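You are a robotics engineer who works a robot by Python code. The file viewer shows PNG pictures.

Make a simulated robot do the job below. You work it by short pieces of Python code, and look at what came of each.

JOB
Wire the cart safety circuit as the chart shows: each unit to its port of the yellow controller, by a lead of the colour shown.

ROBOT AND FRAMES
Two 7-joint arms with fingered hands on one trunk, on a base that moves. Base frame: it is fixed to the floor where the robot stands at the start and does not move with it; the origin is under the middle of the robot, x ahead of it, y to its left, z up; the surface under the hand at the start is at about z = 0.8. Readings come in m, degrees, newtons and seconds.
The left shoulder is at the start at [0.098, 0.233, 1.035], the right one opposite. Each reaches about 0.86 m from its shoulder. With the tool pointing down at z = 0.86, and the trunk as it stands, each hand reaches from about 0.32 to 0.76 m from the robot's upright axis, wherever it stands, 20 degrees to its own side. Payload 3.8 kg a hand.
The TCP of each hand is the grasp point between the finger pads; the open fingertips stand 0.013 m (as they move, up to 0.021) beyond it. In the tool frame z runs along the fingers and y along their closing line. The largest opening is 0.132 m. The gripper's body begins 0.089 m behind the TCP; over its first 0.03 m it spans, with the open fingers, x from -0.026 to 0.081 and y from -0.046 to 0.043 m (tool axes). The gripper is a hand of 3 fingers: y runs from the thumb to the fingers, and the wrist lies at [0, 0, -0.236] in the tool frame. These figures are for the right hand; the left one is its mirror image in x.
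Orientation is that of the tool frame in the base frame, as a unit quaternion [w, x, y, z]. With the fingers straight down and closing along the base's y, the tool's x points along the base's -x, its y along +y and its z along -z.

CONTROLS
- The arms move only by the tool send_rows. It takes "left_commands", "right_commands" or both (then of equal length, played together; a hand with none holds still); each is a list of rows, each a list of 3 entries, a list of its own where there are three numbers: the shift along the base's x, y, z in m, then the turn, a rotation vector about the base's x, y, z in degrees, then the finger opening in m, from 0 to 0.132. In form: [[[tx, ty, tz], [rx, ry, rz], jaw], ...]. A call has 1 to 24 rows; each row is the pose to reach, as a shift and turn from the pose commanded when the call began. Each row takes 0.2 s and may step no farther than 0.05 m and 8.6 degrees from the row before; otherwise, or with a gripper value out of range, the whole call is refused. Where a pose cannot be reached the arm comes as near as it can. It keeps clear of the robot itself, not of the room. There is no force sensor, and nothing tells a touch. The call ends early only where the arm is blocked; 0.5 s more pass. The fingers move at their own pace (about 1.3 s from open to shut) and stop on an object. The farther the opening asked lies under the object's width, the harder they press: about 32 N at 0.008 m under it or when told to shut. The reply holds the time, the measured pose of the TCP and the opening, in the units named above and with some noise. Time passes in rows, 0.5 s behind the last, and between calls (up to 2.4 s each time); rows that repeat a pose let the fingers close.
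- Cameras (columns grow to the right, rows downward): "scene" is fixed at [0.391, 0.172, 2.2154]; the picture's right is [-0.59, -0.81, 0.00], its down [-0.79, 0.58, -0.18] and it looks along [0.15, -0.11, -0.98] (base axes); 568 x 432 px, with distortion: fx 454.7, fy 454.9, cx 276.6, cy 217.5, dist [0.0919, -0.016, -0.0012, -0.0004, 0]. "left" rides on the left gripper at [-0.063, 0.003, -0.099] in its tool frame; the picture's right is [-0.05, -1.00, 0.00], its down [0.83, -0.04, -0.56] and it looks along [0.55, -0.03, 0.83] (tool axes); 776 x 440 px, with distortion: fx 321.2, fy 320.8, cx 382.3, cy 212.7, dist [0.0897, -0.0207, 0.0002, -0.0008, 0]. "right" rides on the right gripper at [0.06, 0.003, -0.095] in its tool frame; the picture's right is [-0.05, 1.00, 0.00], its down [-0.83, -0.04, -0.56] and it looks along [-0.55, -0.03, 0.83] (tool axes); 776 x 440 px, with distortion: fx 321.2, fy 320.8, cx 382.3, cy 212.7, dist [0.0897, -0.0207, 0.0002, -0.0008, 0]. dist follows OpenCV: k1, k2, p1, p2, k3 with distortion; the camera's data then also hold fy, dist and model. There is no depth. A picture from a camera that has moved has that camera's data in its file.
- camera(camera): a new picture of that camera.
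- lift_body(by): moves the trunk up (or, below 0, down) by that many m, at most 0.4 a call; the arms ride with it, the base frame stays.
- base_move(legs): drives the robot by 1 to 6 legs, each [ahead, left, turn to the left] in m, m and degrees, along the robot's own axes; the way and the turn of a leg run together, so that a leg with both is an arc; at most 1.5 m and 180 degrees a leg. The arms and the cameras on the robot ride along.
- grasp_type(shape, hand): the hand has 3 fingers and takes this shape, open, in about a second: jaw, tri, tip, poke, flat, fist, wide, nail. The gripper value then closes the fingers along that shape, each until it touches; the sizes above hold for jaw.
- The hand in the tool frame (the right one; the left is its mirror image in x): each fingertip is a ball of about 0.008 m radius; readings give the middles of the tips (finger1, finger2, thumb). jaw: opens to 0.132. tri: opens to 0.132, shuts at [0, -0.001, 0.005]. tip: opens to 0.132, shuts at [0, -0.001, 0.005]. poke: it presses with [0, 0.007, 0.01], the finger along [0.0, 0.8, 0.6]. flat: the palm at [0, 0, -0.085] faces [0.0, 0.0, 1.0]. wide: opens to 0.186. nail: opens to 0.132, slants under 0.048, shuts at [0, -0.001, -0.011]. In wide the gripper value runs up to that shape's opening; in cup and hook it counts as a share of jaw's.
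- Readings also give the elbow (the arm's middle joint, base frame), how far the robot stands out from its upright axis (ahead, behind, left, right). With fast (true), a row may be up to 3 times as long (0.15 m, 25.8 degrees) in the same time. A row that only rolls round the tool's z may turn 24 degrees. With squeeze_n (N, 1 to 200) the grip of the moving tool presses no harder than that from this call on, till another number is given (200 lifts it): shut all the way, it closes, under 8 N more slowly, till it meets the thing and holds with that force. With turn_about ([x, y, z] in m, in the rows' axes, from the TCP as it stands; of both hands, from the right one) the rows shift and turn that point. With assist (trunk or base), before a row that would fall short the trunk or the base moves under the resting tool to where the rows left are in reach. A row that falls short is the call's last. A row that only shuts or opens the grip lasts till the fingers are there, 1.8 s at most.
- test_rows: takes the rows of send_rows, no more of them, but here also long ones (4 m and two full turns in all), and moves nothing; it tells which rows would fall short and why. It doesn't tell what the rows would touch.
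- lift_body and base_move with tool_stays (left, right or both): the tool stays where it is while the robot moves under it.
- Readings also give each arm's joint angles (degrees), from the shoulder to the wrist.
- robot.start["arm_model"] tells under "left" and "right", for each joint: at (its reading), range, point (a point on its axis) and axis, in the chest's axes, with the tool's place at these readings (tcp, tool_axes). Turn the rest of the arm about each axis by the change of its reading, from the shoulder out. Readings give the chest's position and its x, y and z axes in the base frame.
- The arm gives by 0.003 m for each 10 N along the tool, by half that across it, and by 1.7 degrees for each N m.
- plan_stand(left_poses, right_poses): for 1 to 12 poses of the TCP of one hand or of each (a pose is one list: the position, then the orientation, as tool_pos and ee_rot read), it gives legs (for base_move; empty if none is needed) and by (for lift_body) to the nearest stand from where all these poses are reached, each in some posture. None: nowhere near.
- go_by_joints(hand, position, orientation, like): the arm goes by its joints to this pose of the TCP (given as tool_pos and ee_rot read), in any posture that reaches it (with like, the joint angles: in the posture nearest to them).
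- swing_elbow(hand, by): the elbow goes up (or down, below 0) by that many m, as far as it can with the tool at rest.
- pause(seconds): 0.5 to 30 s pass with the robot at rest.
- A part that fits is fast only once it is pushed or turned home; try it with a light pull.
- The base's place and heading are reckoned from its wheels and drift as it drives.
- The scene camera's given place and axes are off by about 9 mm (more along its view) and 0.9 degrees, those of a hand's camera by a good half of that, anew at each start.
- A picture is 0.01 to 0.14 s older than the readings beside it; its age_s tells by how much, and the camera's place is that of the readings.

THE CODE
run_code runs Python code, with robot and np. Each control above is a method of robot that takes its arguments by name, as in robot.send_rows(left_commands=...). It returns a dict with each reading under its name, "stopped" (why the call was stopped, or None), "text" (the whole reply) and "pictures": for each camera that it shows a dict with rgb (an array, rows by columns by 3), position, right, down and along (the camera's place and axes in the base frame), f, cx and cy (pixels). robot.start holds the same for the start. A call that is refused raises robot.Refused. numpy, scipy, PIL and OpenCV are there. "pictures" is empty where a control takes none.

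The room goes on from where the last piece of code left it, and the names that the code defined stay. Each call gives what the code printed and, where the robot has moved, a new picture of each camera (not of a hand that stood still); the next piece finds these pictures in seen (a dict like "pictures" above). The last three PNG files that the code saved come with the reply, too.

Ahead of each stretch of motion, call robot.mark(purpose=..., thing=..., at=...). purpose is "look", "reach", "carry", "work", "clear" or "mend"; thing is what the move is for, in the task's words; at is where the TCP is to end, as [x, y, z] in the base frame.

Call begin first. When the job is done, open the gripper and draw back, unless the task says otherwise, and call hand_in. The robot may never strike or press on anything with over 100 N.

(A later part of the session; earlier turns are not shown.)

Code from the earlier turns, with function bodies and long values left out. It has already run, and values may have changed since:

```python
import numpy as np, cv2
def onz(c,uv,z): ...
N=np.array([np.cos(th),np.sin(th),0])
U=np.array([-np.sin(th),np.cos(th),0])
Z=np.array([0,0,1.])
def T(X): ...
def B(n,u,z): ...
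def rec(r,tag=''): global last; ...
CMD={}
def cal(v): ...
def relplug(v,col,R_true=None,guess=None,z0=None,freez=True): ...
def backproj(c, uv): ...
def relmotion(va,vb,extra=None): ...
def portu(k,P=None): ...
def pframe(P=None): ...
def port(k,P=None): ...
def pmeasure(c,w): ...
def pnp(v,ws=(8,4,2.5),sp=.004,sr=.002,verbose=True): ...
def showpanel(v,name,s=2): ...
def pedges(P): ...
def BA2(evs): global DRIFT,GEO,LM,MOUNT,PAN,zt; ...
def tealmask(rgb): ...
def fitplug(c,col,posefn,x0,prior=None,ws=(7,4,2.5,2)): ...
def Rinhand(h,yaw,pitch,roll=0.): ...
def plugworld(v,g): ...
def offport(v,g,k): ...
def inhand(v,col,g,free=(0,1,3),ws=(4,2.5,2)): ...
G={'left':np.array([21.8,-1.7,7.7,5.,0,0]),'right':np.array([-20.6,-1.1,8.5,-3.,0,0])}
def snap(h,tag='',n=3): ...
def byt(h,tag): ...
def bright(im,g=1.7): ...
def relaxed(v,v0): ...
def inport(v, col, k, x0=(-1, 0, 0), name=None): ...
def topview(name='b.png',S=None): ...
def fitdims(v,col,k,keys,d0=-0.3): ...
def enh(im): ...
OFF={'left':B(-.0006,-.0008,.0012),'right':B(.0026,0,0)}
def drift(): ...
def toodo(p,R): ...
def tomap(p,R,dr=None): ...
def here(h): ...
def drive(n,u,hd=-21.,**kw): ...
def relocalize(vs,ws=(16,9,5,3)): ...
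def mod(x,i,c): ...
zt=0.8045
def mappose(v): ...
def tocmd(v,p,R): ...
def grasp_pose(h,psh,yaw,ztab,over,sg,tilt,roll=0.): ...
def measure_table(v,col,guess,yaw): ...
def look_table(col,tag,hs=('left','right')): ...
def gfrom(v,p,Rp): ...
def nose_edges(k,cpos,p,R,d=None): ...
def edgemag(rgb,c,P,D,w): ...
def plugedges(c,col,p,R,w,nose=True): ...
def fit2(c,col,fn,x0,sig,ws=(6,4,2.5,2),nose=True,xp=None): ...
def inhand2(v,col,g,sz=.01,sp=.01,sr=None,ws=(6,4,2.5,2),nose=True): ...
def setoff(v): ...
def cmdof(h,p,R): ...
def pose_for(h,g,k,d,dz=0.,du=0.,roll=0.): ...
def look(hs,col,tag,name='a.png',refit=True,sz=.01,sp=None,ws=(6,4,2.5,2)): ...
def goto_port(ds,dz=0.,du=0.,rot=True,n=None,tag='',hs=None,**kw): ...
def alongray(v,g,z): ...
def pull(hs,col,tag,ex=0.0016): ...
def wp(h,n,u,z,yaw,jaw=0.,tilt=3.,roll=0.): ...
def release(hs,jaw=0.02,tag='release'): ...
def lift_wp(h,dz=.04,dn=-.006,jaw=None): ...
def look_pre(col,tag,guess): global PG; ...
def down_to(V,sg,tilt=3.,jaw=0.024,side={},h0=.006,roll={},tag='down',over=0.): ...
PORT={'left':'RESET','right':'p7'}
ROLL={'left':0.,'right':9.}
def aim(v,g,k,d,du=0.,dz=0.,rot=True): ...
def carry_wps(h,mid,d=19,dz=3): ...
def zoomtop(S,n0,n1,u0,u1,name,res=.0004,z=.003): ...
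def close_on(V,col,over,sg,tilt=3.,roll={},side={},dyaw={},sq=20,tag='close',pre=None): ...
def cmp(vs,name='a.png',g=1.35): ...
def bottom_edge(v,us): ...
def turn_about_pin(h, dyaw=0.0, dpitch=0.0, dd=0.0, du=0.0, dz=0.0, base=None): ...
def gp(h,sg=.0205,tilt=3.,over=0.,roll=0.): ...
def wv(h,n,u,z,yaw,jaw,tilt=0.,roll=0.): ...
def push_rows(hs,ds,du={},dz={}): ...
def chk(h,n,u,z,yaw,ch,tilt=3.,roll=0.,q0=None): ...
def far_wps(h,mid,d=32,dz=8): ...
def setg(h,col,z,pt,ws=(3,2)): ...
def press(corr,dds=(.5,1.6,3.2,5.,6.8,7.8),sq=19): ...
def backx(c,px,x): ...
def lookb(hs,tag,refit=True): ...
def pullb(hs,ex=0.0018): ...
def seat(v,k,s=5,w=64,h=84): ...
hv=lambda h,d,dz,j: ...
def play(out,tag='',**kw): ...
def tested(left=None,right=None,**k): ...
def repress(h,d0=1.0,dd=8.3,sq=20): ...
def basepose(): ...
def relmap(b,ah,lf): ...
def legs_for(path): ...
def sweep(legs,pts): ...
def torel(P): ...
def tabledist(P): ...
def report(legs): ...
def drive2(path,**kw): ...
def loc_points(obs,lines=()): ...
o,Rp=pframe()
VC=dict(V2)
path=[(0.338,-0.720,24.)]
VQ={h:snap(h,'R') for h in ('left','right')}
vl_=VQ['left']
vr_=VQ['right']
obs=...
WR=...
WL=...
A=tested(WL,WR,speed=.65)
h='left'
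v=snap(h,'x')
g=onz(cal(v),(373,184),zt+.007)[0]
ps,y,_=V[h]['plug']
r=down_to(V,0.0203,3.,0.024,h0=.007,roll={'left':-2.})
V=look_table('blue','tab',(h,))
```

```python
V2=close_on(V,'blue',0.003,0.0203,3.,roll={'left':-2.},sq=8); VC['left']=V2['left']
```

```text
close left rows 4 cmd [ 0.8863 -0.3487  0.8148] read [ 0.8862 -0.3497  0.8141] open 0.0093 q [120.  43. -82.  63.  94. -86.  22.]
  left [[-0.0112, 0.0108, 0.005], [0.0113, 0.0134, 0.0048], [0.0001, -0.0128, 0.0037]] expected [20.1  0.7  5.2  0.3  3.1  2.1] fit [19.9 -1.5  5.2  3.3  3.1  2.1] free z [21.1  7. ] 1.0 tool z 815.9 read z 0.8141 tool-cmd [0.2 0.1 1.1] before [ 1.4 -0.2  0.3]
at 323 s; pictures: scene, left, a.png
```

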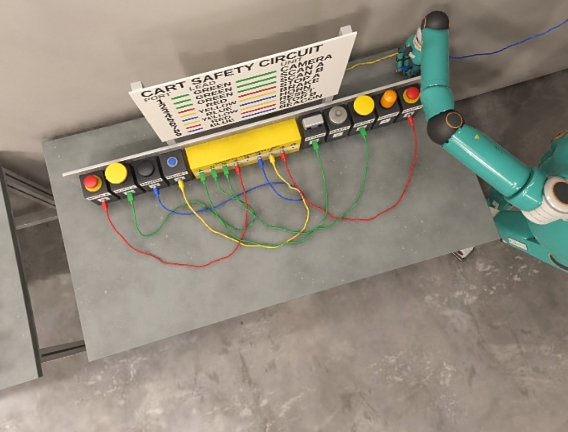

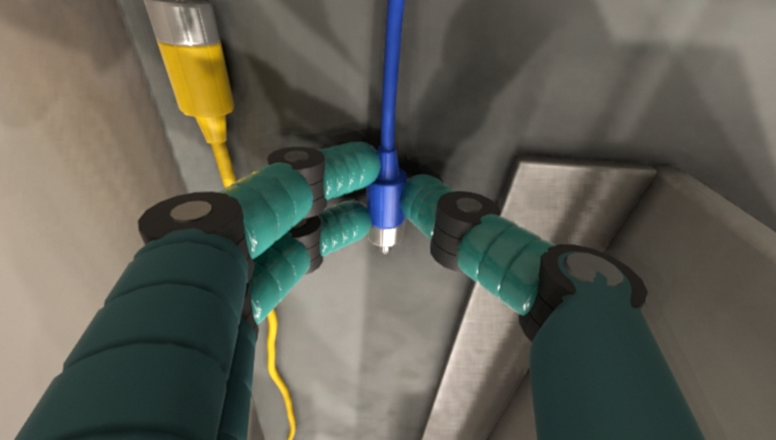

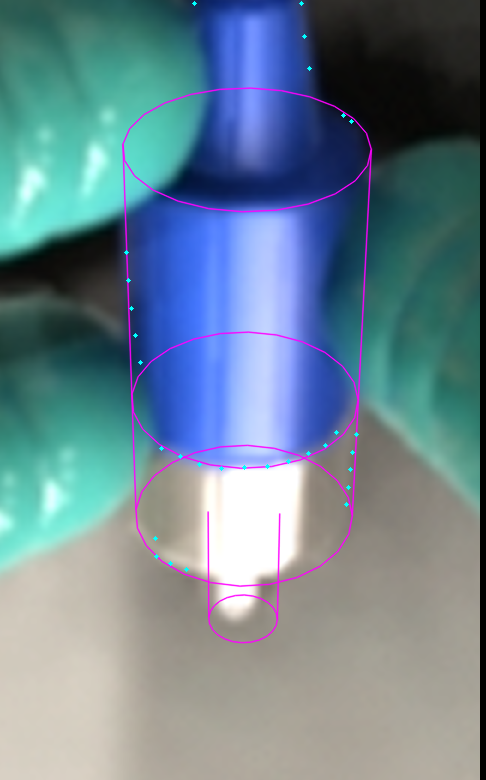

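```python
PORT.update(left='p9',right='BEACON'); ROLL.update(left=9.,right=0.)
def lift_home():
    b=basepose(); nl,ul=relmap(b,0.41,0.35); nr,ur=relmap(b,0.40,-0.35); hl=here('left'); hr=here('right')
    p,R,_=CMD['left']
    WL=[(p+Z*.03-U*.003,R,0.),wp('left',min(hl[0],.888),hl[1]-.015,0.915,90,0,3,-2),wp('left',0.85,-0.385,0.995,92),wp('left',0.72,-0.37,1.005,98),wp('left',nl,ul,0.98,b[2]+82)]
    WR=[wp('right',hr[0],hr[1]-.003,hr[2]+.012,-88,0,3,3),wp('right',hr[0]-.004,hr[1]-.02,0.955,-88,0,3,2),wp('right',0.86,-1.075,0.995,-87),wp('right',0.855,-1.045,1.0,-76),wp('right',nr,ur,0.98,b[2]-82)]
    A=tested(WL,WR,speed=.75); print([round(float(np.linalg.norm(a[0]-b_[0])),3) for a,b_ in zip(A['left'],A['right'])])
    assert max(np.linalg.norm(a[0]-b_[0]) for a,b_ in zip(A['left'],A['right']))<0.73
    A['left']=[[p+Z*.002,R,0.]]+A['left']; A['right']=[list(CMD['right'])]+A['right']
    r=play(A,'lift'); print(r['left_fingertips'],r['right_fingertips']); return r
robot.mark(purpose='carry',thing='blue lead to port 9 and BEACON',at=[float(x) for x in port('BEACON')-N*.03])
r=lift_home()
VL={h:snap(h,'lift') for h in ('left','right')}
cmp([VC['left'],VL['left']],'a.png'); cmp([VC['right'],VL['right']],'b.png')
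def legdist(legs):
    o,e=sweep(legs,{'c':(0,0)}); P=o['c']; dn=np.maximum(0.30-P[:,0],0); du=np.maximum(np.maximum(-0.42-P[:,1],P[:,1]+0.375),0); return np.hypot(dn,du).min()
path=[(0.05,-0.715,10.),(-0.04,-0.40,-1.),(0.085,-0.06,-1.)]
L=legs_for(path); report(L); print(legdist(L))
```

```text
[0.696, 0.695, 0.697, 0.698, 0.697, 0.692, 0.686, 0.683, 0.684, 0.688, 0.692, 0.694, 0.696, 0.697, 0.699, 0.7, 0.701]
lift left rows 18 cmd [ 0.5628 -0.2269  0.9797] read [ 0.5622 -0.2284  0.9806] open 0.0093 q [ 128.  104.  -71.  118.  113. -105.   38.]
lift right rows 18 cmd [ 0.8342 -0.8731  0.98  ] read [ 0.8341 -0.874   0.9781] open 0.0092 q [ 113.  104.  -54.  119.  113. -106.   39.]
[[-0.0112, 0.0108, 0.005], [0.0113, 0.0134, 0.0048], [0.0001, -0.0128, 0.0037]] [[0.0112, 0.0102, 0.0053], [-0.0123, 0.0117, 0.0046], [0.0006, -0.0141, 0.0044]]
legs [[-0.273, 0.099, -15.098], [-0.065, 0.322, -11.0], [0.119, 0.342, 0.0]] end [ 0.085 -0.06  -1.   ]
   left_elbow max n 0.288 end [0.288 0.468] to table 0.000
   right_elbow max n 0.714 end [ 0.263 -0.594] to table 0.151
   left_tool_pos max n 0.552 end [0.499 0.283] to table 0.000
   right_tool_pos max n 0.834 end [ 0.478 -0.418] to table 0.000
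   kneeL max n 0.396 end [0.238 0.097] to table 0.030
   kneeR max n 0.528 end [ 0.232 -0.223] to table 0.036
   hipL max n 0.193 end [0.039 0.151] to table 0.137
   back max n 0.029 end [-0.193  0.045] to table 0.391
0.3079648845208037
at 328 s; pictures: scene, right, left, a.png, b.png
```

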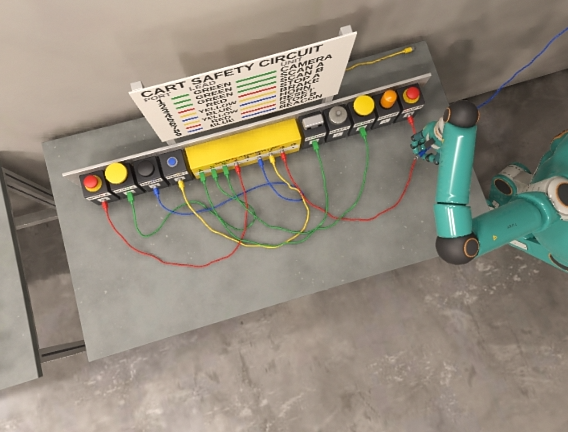

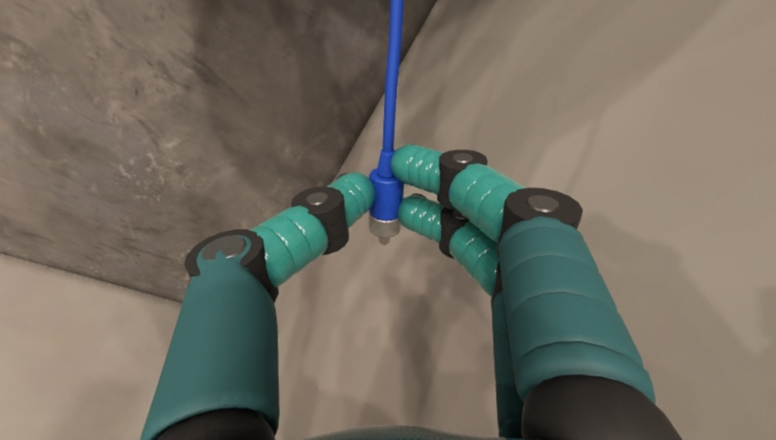

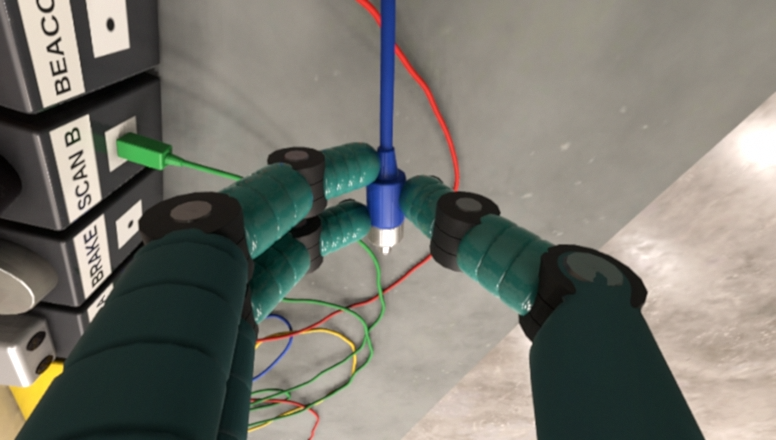

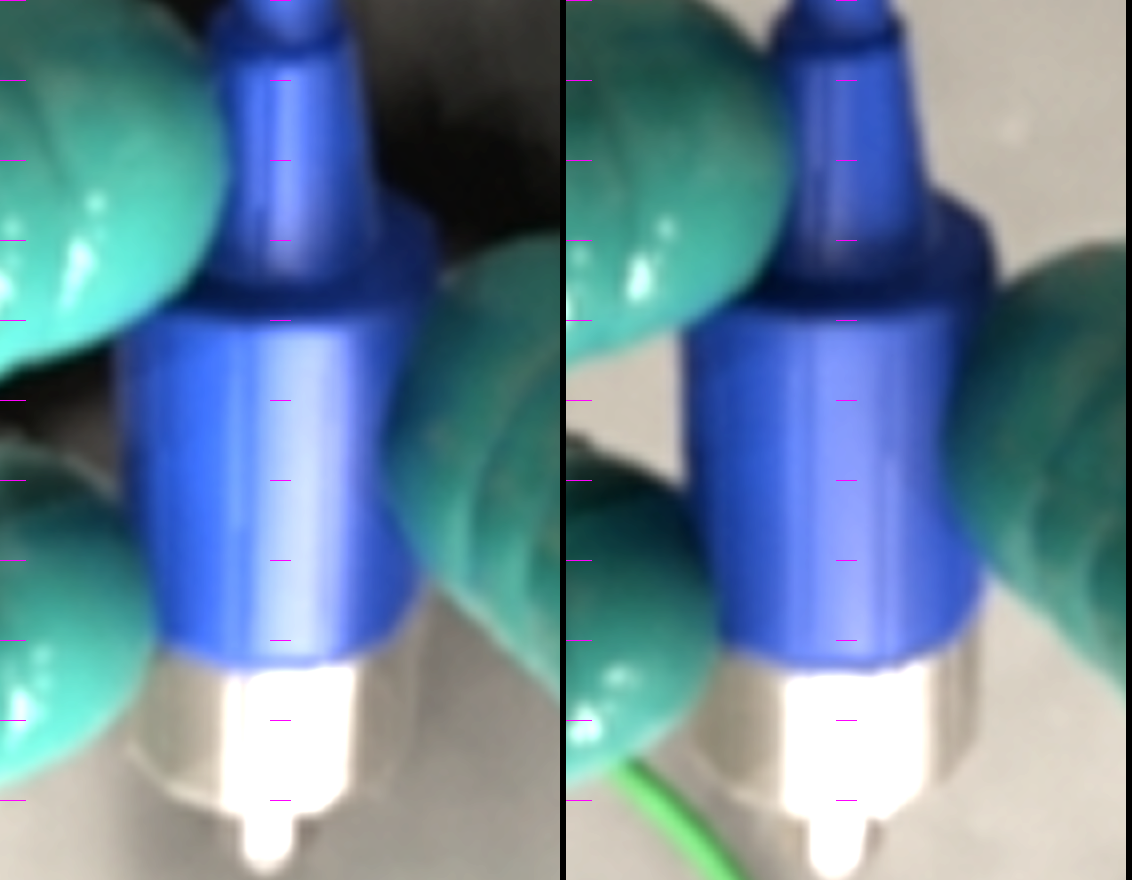

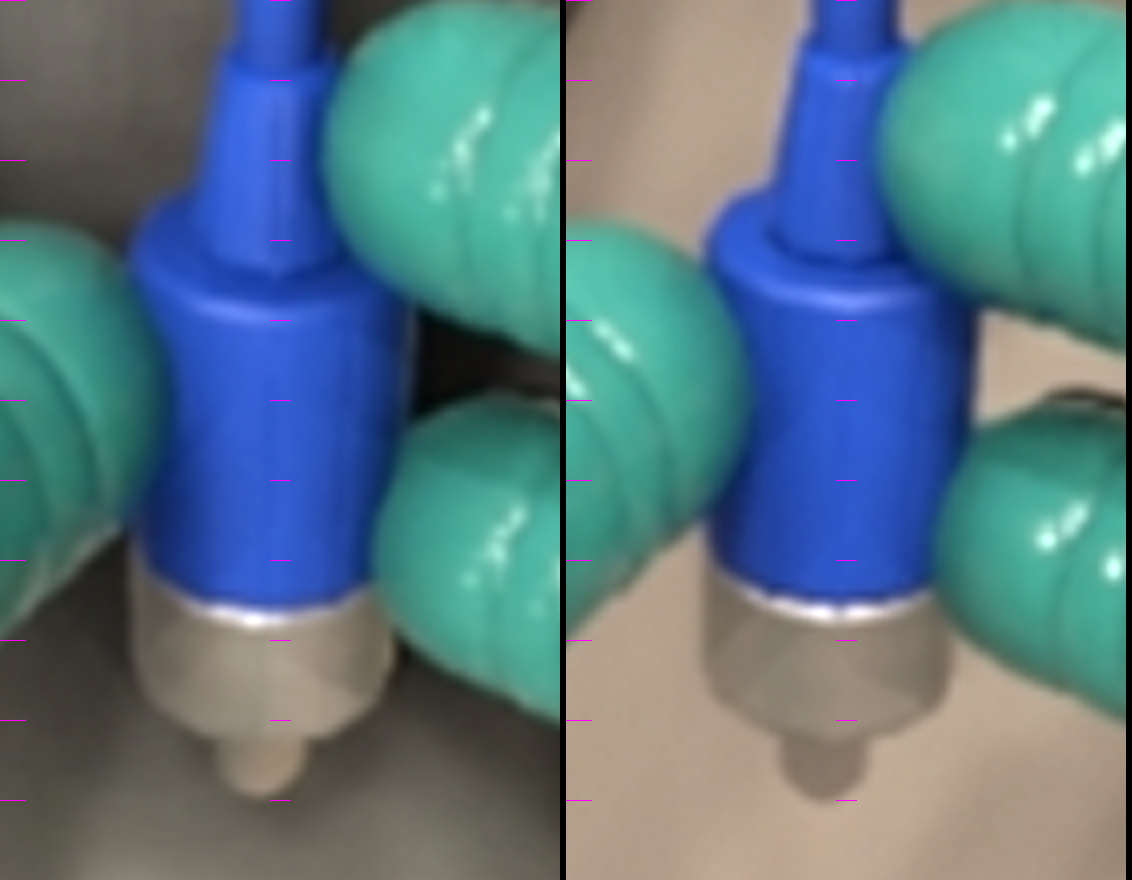

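```python
r=drive2(path); print(r['left_opening'],r['right_opening'])
VQ={h:snap(h,'F') for h in ('left','right')}
```

```text
base [ 0.1   -0.051 -1.602] None
hands [0.515 0.286 0.981] [ 0.489 -0.414  0.981]
0.0091 0.0093
at 336 s; pictures: scene, right, left
```

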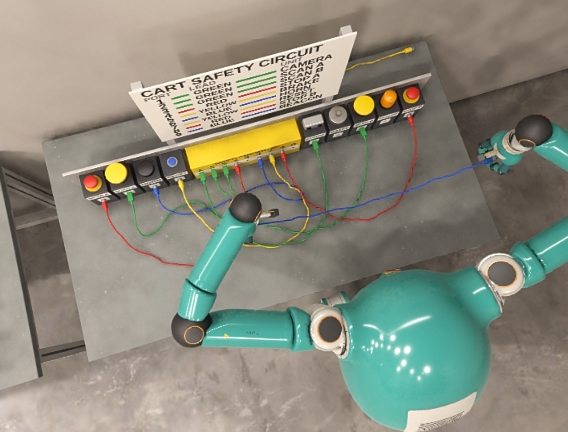

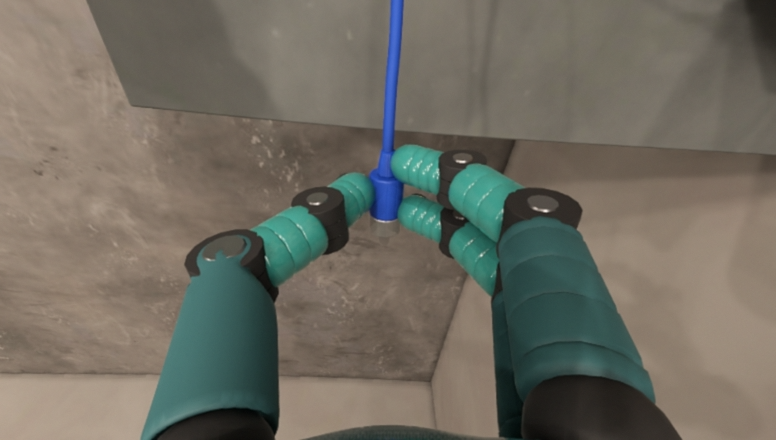

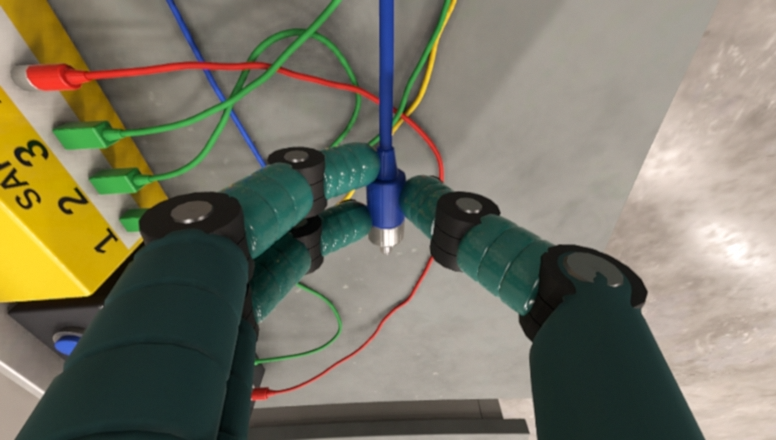

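```python
vl_=VQ['left']; vr_=VQ['right']; o,Rp=pframe()
obs=[(vl_,port('p4')-Rp[:,0]*.019,(48,77)),(vl_,port('p3')-Rp[:,0]*.0134,(80,136)),(vl_,port('p2')-Rp[:,0]*.0134,(113,181)),(vr_,B(0.268,-0.44,zt),(132,105))]
loc_points(obs)
for h,z,pt in (('left',6.0,3.),('right',7.6,3.5)):
    g=alongray(VQ[h],G[h],z); g[4]=pt; g[5]=0; G[h],_,_=inhand2(VL[h],'blue',g,ws=(6,4,2.5,2)); print(h,G[h].round(1))
WL=far_wps('left',[(0.555,0.225,0.975,62),(0.605,0.135,0.945,28,0,3,3)],d=34,dz=11)
WR=far_wps('right',[(0.535,-0.36,0.975,-62),(0.595,-0.265,0.945,-28)],d=32,dz=8)
A=tested(WL,WR,speed=.8); print([round(float(np.linalg.norm(a[0]-b[0])),3) for a,b in zip(A['left'],A['right'])])
r=play(A,'carry'); print(r['left_fingertips'],r['right_fingertips'])
vs=[snap(h,'reloc') for h in ('left','right')]
relocalize(vs)
V={}
look(('left','right'),'blue','carry')
```

```text
drift change [-3.4 15.4  0.8] res [ 0.3  0.1 -0.1 -1.  -0.2  0.5  0.2 -0.4] base [ 0.092 -0.037 -1.558]
left [20.5 -1.1  6.   2.8  3.  -0. ]
right [-21.1  -2.1   7.6  -5.    3.5  -0. ]
[0.684, 0.65, 0.617, 0.584, 0.551, 0.515, 0.478, 0.444, 0.414, 0.388, 0.365, 0.344, 0.325, 0.31, 0.3, 0.301]
carry left rows 16 cmd [0.6907 0.0789 0.8706] read [0.6913 0.078  0.8714] open 0.009 q [122.  54. -77.  88.  92. -98. -32.]
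carry right rows 16 cmd [ 0.6773 -0.222   0.8694] read [ 0.6785 -0.2215  0.8653] open 0.0093 q [112.  59. -65.  89.  91. -96. -40.]
[[-0.0112, 0.0108, 0.005], [0.0113, 0.0134, 0.0048], [0.0001, -0.0128, 0.0037]] [[0.0112, 0.0102, 0.0053], [-0.0123, 0.0117, 0.0046], [0.0, -0.0131, 0.0041]]
drift [ 1.4 -0.8  1.7  1.2  0.8 -0.3 -0.9 -1.8 -1.1] [106, 160] med 0.17
   left 107 g [20.3 -1.5  6.   4.1  3.  -0. ] res 0.28 OFF PORT [-31.4   0.2  12.7   1.3   0.4   9.1] | free z,pitch [6.7 2.7] [0.6 1.3] | tool-cmd [ 1.  -1.   1.6]
   right 160 g [-21.3  -2.4   7.6  -5.6   3.5   0. ] res 0.21 OFF PORT [-27.8   1.5   6.7  -0.3  -0.   -0. ] | free z,pitch [8.  4.2] [0.8 1.5] | tool-cmd [ 1.8  0.8 -1.3]
at 340 s; pictures: scene, right, left, a.png
```

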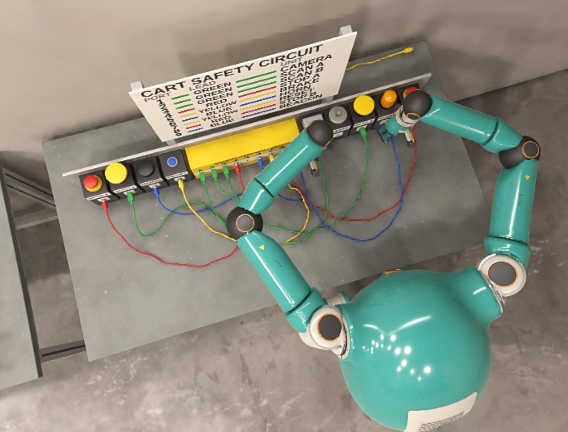

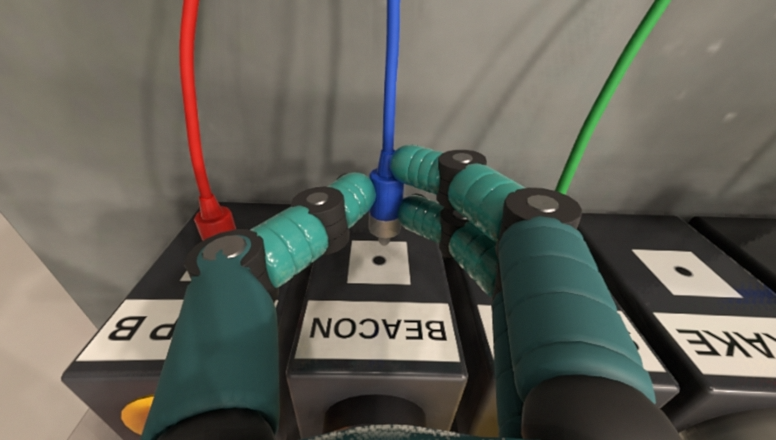

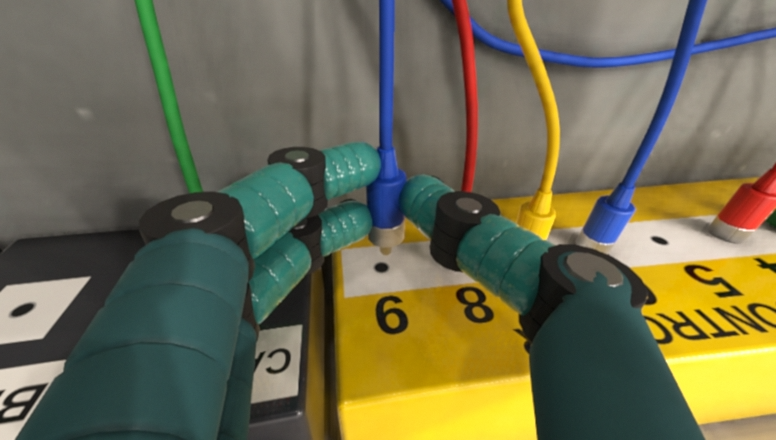

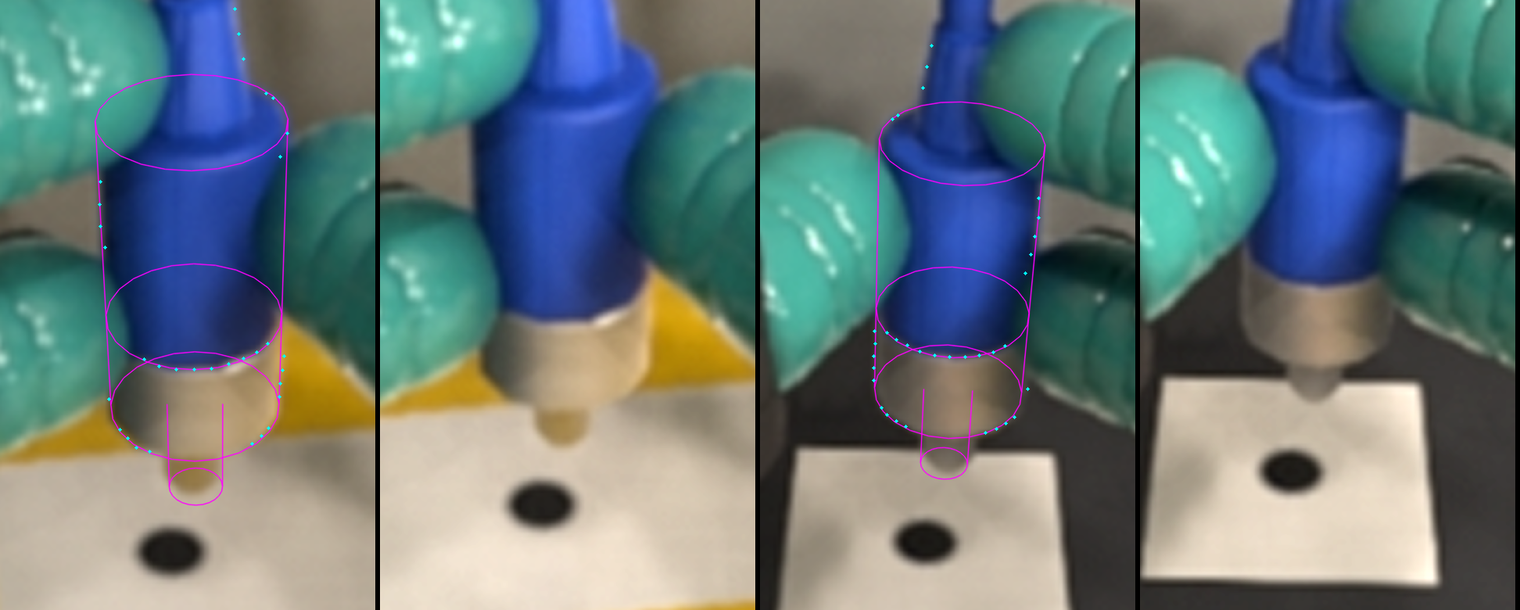

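```python
import inspect
hs=('left','right')
for h in hs: print(h, OFF[h] if 'OFF' in globals() else None)
robot.mark(purpose='work',thing='blue lead plugs into port 9 and BEACON',at=[float(x) for x in last['left_tool_pos']])
goto_port([18,10.6],n=3,tag='mouth')
look(hs,'blue','mouth')
```

```text
left [0. 0. 0.]
right [0. 0. 0.]
mouth left rows 3 cmd [0.7115 0.0781 0.858 ] read [0.7105 0.0779 0.8592] open 0.009 q [121.  52. -78.  82.  91. -97. -38.]
mouth right rows 3 cmd [ 0.6944 -0.2245  0.8627] read [ 0.6947 -0.2248  0.8606] open 0.0093 q [112.  57. -65.  85.  90. -96. -43.]
{'left': [[-0.0112, 0.0108, 0.005], [0.0113, 0.0134, 0.0048], [0.0001, -0.0128, 0.0037]], 'right': [[0.0112, 0.0102, 0.0053], [-0.0123, 0.0117, 0.0046], [0.0, -0.0131, 0.0041]]}
   left 66 g [20.3 -1.5  6.   4.5  3.  -0. ] res 0.28 OFF PORT [-11.3   0.2  -0.    0.3  -0.2   9.2] | free z,pitch [6.5 1.4] [0.6 1.5] | tool-cmd [ 0.3 -0.8  1.7]
   right 141 g [-21.3  -2.3   7.6  -5.4   3.5   0. ] res 0.17 OFF PORT [-11.7  -1.6   1.   -0.1  -0.1  -0.1] | free z,pitch [8.  3.3] [0.8 1.7] | tool-cmd [ 0.6 -0.7 -0.3]
at 341 s; pictures: scene, right, left, a.png
```

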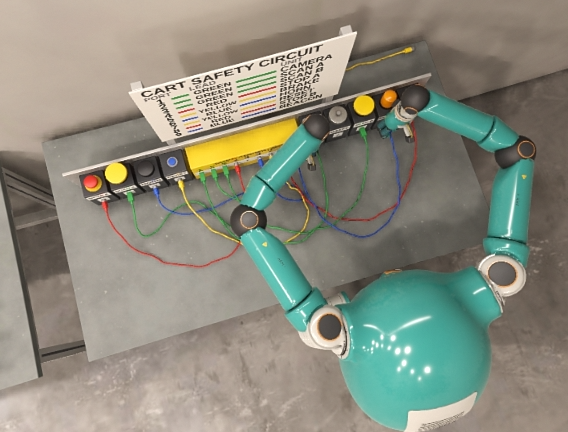

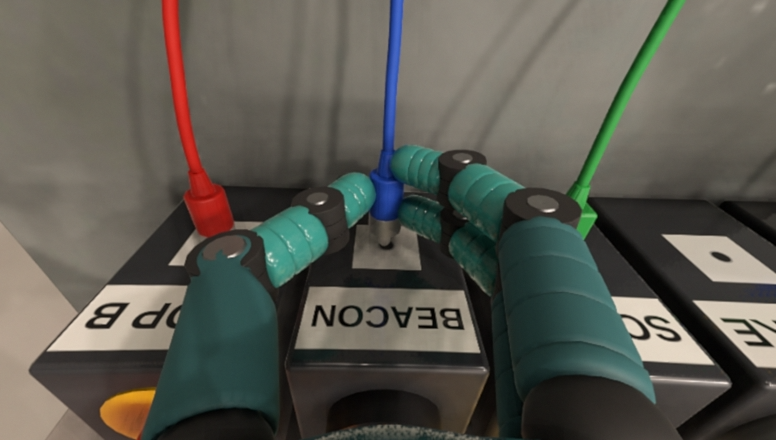

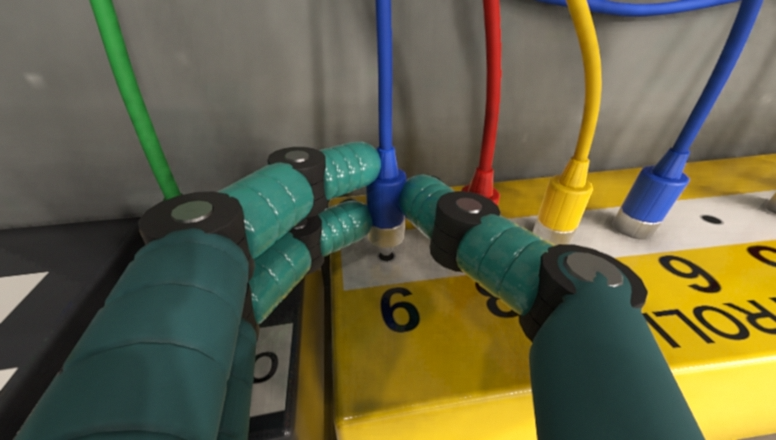

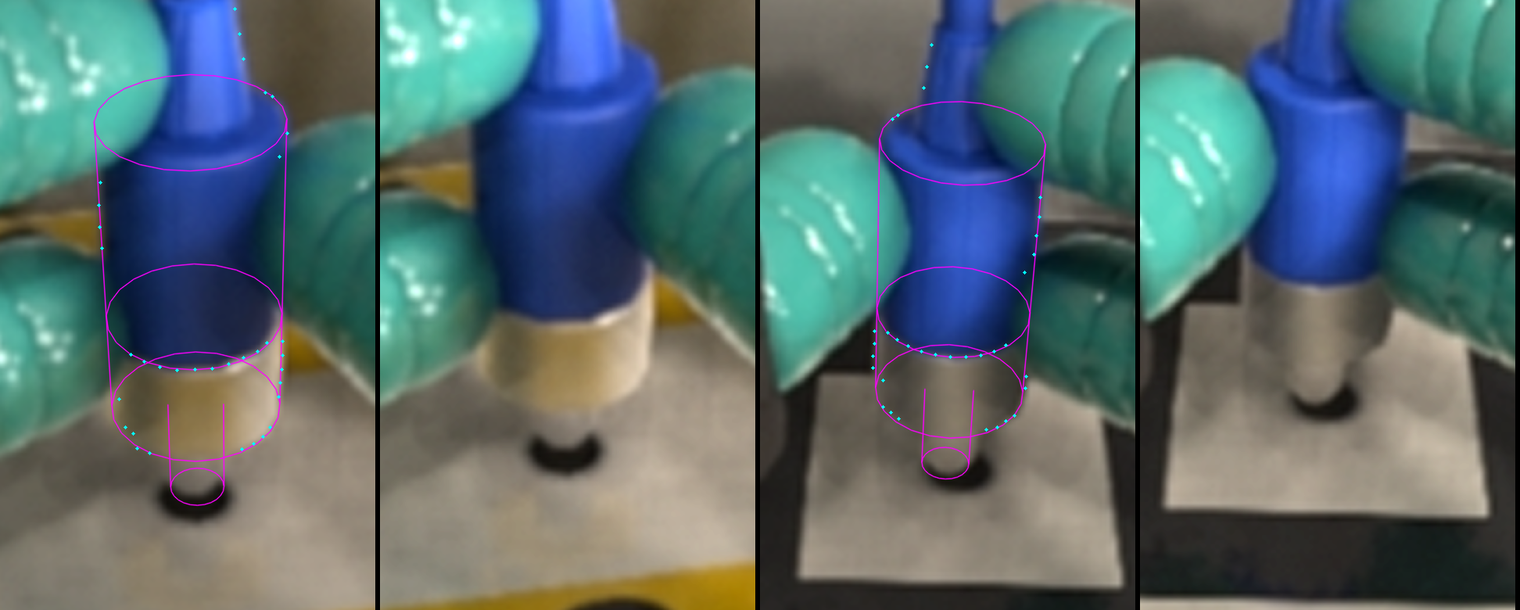

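```python
NEU=dict(V)
out=push_rows(hs,(10.8,9,6.5,4.,2.),du={},dz={'left':.2,'right':.2})
print(type(out))
if isinstance(out,dict):
    for k,v in out.items():
        print(k,type(v))
        try:
            for r in v: print(r)
        except Exception as e: print(e)
else: print(out)
print(N,U)
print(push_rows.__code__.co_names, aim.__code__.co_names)
```

```text
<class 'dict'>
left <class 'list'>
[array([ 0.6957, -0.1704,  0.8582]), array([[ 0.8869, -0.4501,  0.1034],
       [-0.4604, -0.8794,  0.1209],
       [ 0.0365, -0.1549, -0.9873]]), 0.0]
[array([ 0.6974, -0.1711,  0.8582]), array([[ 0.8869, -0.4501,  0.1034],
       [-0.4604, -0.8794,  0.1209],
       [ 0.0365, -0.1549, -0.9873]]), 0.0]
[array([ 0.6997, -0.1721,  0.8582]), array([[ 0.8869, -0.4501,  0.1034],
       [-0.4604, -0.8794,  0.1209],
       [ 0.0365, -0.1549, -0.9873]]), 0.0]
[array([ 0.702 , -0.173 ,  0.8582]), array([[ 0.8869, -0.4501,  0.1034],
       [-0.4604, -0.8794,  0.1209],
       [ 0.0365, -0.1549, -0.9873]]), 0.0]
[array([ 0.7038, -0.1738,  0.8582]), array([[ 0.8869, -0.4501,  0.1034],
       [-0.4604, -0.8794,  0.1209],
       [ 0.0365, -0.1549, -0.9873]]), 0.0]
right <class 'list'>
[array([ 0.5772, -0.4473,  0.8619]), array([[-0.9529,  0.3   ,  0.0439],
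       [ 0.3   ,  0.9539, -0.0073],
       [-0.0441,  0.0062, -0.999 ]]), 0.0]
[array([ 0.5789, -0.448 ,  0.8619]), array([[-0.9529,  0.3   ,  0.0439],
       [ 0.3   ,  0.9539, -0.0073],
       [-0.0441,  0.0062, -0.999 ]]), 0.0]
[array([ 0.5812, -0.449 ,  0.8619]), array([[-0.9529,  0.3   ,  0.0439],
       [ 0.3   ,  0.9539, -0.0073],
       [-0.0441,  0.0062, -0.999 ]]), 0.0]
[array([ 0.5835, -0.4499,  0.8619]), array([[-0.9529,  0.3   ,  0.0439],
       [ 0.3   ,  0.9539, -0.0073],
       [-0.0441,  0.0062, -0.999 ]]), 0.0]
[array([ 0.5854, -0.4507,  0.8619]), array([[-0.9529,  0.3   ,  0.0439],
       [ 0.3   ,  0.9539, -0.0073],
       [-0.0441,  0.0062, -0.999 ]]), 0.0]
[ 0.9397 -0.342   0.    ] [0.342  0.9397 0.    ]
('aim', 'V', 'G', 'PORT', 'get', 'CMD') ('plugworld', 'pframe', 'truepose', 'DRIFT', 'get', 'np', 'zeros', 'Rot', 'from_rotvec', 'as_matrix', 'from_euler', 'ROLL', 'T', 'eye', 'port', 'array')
at 341 s; pictures: none, as the robot has not moved
```

```python
for h in hs:
    c=CMD[h]
    p0=np.array(c[0]); p1=out[h][0][0]
    d=p1-p0
    print(h,'delta n,u,z mm',np.round([d@N*1000,d@U*1000,d[2]*1000],2))
```

```text
left delta n,u,z mm [ 0.5  -0.27  0.21]
right delta n,u,z mm [ 1.01  1.58 -0.82]
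at 341 s; pictures: none, as the robot has not moved
```

```python
play(out,'in',squeeze_n=10)
look(hs,'blue','in')
```

```text
in left rows 5 cmd [0.7208 0.0774 0.8582] read [0.7166 0.076  0.8601] open 0.0081 q [121.  50. -78.  79.  90. -97. -39.]
in right rows 5 cmd [ 0.7042 -0.2233  0.8619] read [ 0.7047 -0.2226  0.8592] open 0.0001 q [112.  56. -65.  81.  90. -96. -45.]
   left 58 g [19.5 -2.3  6.   5.2  3.  -0. ] res 0.27 OFF PORT [-5.7 -0.1  0.2  1.  -0.2  9.3] | free z,pitch [6.5 3.4] [0.6 1.2] | tool-cmd [-2.8 -1.5  1.7]
   right 130 g [-19.6  -7.5   7.6 -15.7   3.5   0. ] res 0.45 OFF PORT [ -2.8  -5.1   0.  -10.4   0.1  -0.6] | free z,pitch [6.2 4.2] [3.  4.5] | tool-cmd [ 0.9 -0.5 -0.4]
at 343 s; pictures: scene, right, left, a.png
```

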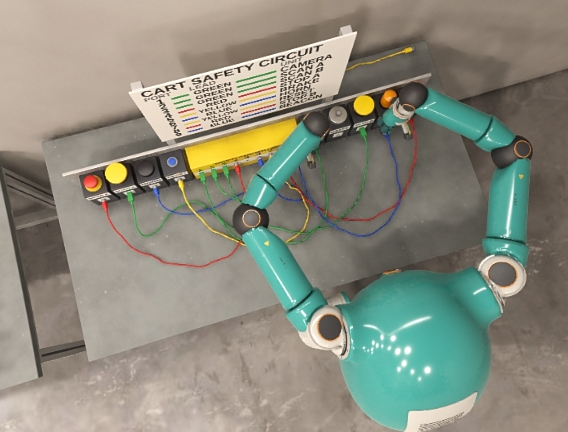

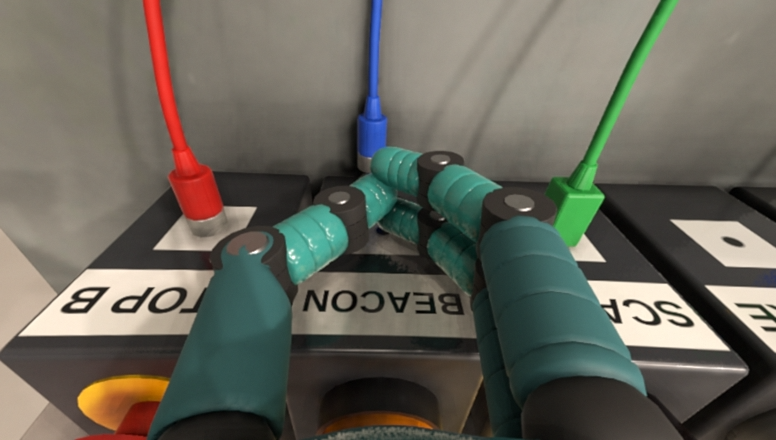

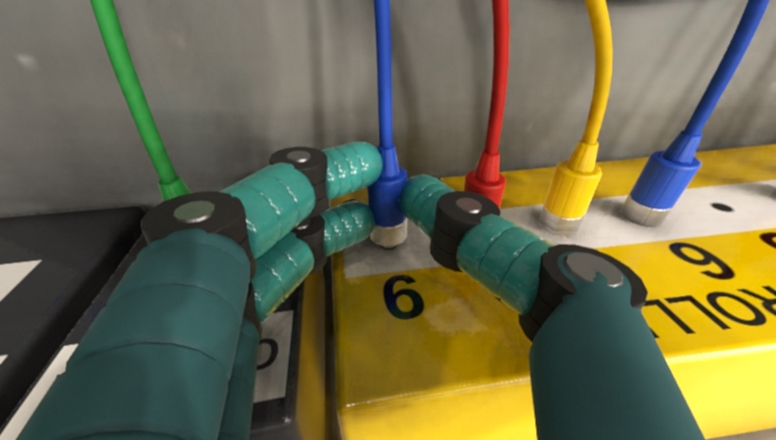

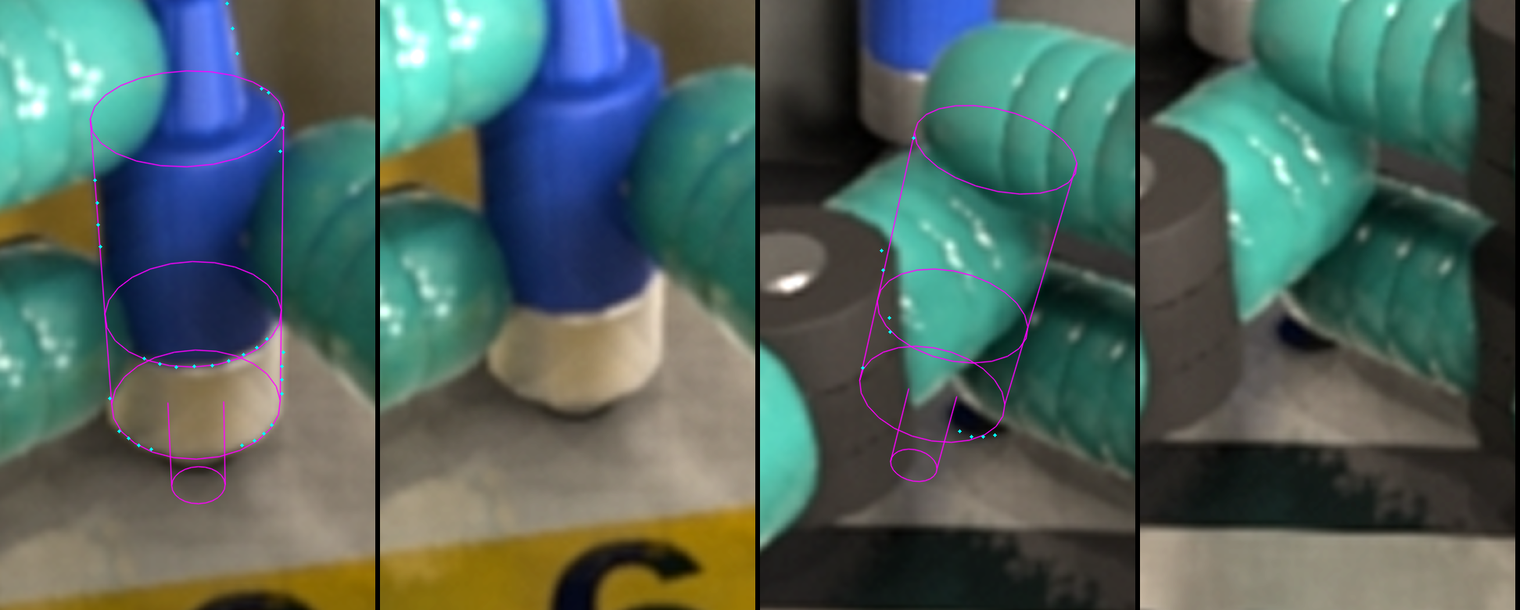

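```python
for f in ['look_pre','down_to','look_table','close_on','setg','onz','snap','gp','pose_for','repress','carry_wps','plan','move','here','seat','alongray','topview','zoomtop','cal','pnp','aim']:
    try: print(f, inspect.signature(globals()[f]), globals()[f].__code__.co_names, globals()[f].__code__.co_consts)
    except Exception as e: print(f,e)
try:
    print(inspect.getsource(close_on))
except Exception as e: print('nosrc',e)
from PIL import Image
im=Image.fromarray(seen['right']['rgb']).crop((300,40,460,240)).resize((800,1000),Image.LANCZOS); im.save('a.png')
for px in [(372,130),(371,160),(373,103),(375,40),(377,2)]:
    print(px, T(onz(V['right'],px,zt+0.0066)))
```

```text
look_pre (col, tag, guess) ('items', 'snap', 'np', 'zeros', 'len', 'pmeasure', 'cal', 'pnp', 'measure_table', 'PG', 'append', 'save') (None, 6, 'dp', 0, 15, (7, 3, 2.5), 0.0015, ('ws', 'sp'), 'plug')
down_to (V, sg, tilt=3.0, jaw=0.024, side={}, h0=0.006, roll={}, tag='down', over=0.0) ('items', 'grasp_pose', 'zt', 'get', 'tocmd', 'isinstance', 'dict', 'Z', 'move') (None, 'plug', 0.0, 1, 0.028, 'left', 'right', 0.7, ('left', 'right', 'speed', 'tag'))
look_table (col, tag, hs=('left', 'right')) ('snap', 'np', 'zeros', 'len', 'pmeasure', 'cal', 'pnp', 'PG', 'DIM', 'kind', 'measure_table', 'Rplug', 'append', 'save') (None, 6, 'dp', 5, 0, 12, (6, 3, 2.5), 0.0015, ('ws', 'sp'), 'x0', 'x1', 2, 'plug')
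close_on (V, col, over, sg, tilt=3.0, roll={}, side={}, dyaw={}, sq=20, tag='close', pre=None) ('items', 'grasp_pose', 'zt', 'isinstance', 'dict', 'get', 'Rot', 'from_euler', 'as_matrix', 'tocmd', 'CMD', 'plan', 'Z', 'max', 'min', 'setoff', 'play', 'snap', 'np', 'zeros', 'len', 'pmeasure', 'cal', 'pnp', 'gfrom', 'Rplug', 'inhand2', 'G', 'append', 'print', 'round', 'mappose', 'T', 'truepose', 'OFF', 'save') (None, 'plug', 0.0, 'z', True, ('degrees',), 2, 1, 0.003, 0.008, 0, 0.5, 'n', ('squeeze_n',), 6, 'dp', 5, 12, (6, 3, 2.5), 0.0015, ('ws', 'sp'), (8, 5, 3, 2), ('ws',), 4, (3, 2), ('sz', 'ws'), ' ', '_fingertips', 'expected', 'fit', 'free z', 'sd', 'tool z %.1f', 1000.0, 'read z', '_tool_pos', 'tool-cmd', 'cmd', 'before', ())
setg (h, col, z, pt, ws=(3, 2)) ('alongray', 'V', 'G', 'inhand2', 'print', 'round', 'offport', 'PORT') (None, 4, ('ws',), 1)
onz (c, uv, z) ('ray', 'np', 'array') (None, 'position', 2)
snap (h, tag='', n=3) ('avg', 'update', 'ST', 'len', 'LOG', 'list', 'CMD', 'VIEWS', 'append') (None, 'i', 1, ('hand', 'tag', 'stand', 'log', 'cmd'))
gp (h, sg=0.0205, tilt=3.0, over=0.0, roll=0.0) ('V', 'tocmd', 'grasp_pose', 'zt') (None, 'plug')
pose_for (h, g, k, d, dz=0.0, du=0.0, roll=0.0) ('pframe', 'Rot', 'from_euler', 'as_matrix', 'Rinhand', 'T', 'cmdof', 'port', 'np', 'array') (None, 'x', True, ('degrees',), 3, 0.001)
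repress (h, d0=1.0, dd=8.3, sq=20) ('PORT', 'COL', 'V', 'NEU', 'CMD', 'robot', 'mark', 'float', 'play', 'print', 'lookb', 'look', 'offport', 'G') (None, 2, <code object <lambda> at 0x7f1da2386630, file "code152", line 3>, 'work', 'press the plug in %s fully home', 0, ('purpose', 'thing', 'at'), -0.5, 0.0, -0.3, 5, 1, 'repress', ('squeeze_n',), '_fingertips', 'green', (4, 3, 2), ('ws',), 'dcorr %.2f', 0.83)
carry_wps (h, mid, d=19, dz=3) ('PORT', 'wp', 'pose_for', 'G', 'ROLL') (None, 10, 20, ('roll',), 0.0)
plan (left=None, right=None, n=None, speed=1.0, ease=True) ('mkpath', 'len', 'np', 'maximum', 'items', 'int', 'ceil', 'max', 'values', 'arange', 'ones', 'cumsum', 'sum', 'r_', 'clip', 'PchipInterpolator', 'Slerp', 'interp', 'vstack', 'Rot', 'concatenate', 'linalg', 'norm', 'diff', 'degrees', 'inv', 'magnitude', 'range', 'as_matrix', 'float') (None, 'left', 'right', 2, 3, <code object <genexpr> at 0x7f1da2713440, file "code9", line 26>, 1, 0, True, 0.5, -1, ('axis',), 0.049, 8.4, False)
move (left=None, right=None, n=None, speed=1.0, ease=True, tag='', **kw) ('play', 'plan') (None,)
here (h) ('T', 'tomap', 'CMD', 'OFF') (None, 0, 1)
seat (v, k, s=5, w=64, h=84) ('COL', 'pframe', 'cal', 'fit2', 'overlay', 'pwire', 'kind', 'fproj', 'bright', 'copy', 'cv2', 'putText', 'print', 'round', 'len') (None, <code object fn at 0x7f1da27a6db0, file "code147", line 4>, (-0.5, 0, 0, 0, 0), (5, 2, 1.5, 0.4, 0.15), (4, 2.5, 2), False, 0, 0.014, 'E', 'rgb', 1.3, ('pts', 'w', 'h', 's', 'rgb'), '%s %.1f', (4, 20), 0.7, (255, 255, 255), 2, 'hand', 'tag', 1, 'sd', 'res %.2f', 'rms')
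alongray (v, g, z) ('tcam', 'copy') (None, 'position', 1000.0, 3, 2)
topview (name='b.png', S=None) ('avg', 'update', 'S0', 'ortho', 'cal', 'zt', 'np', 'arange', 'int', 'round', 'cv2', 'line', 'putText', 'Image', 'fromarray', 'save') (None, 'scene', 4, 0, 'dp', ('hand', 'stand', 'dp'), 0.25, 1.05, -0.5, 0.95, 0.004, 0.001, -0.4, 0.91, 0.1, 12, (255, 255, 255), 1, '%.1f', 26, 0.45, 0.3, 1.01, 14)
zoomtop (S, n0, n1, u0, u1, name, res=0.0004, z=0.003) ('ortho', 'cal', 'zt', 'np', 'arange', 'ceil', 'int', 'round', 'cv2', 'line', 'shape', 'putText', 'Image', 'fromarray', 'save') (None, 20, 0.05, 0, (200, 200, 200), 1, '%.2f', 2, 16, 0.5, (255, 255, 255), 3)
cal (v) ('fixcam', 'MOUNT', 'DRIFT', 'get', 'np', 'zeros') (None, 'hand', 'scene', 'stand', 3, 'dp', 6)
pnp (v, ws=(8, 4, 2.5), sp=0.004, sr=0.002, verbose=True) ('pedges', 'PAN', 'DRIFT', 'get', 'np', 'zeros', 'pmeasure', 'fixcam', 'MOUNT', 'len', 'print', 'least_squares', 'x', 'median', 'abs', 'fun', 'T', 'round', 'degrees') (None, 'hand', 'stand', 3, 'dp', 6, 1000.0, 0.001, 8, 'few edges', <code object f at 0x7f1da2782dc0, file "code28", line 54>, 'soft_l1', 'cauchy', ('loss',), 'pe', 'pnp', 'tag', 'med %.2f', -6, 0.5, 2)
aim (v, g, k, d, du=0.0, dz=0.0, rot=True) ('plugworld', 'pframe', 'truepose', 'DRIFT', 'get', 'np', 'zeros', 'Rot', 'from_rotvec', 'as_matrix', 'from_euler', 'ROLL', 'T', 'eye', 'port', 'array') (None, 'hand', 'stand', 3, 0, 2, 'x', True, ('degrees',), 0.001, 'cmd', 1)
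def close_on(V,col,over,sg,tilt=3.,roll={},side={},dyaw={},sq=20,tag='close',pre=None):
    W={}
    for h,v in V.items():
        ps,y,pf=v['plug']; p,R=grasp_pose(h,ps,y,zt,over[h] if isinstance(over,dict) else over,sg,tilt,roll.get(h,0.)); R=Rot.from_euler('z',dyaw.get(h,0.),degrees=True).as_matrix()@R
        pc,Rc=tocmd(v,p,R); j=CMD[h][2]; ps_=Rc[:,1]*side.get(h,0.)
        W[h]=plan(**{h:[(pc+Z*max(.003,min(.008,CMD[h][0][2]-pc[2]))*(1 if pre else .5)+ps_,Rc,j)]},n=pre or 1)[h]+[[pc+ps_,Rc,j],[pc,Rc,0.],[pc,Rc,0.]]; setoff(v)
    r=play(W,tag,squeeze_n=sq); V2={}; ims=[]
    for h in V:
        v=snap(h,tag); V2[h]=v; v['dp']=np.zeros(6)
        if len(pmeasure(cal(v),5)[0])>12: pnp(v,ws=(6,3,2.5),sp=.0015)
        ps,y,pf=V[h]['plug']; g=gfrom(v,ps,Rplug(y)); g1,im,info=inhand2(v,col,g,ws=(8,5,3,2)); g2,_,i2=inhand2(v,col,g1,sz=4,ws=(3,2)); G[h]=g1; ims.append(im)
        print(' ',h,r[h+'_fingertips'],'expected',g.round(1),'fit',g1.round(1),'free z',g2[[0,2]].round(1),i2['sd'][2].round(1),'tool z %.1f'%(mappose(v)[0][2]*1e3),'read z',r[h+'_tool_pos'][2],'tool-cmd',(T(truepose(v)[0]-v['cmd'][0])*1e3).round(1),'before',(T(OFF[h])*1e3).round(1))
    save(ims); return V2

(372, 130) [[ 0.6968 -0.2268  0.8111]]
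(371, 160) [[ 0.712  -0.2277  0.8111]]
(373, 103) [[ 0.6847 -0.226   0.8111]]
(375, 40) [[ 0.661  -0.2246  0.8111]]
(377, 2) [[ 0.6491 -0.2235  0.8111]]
at 343 s; pictures: a.png
```

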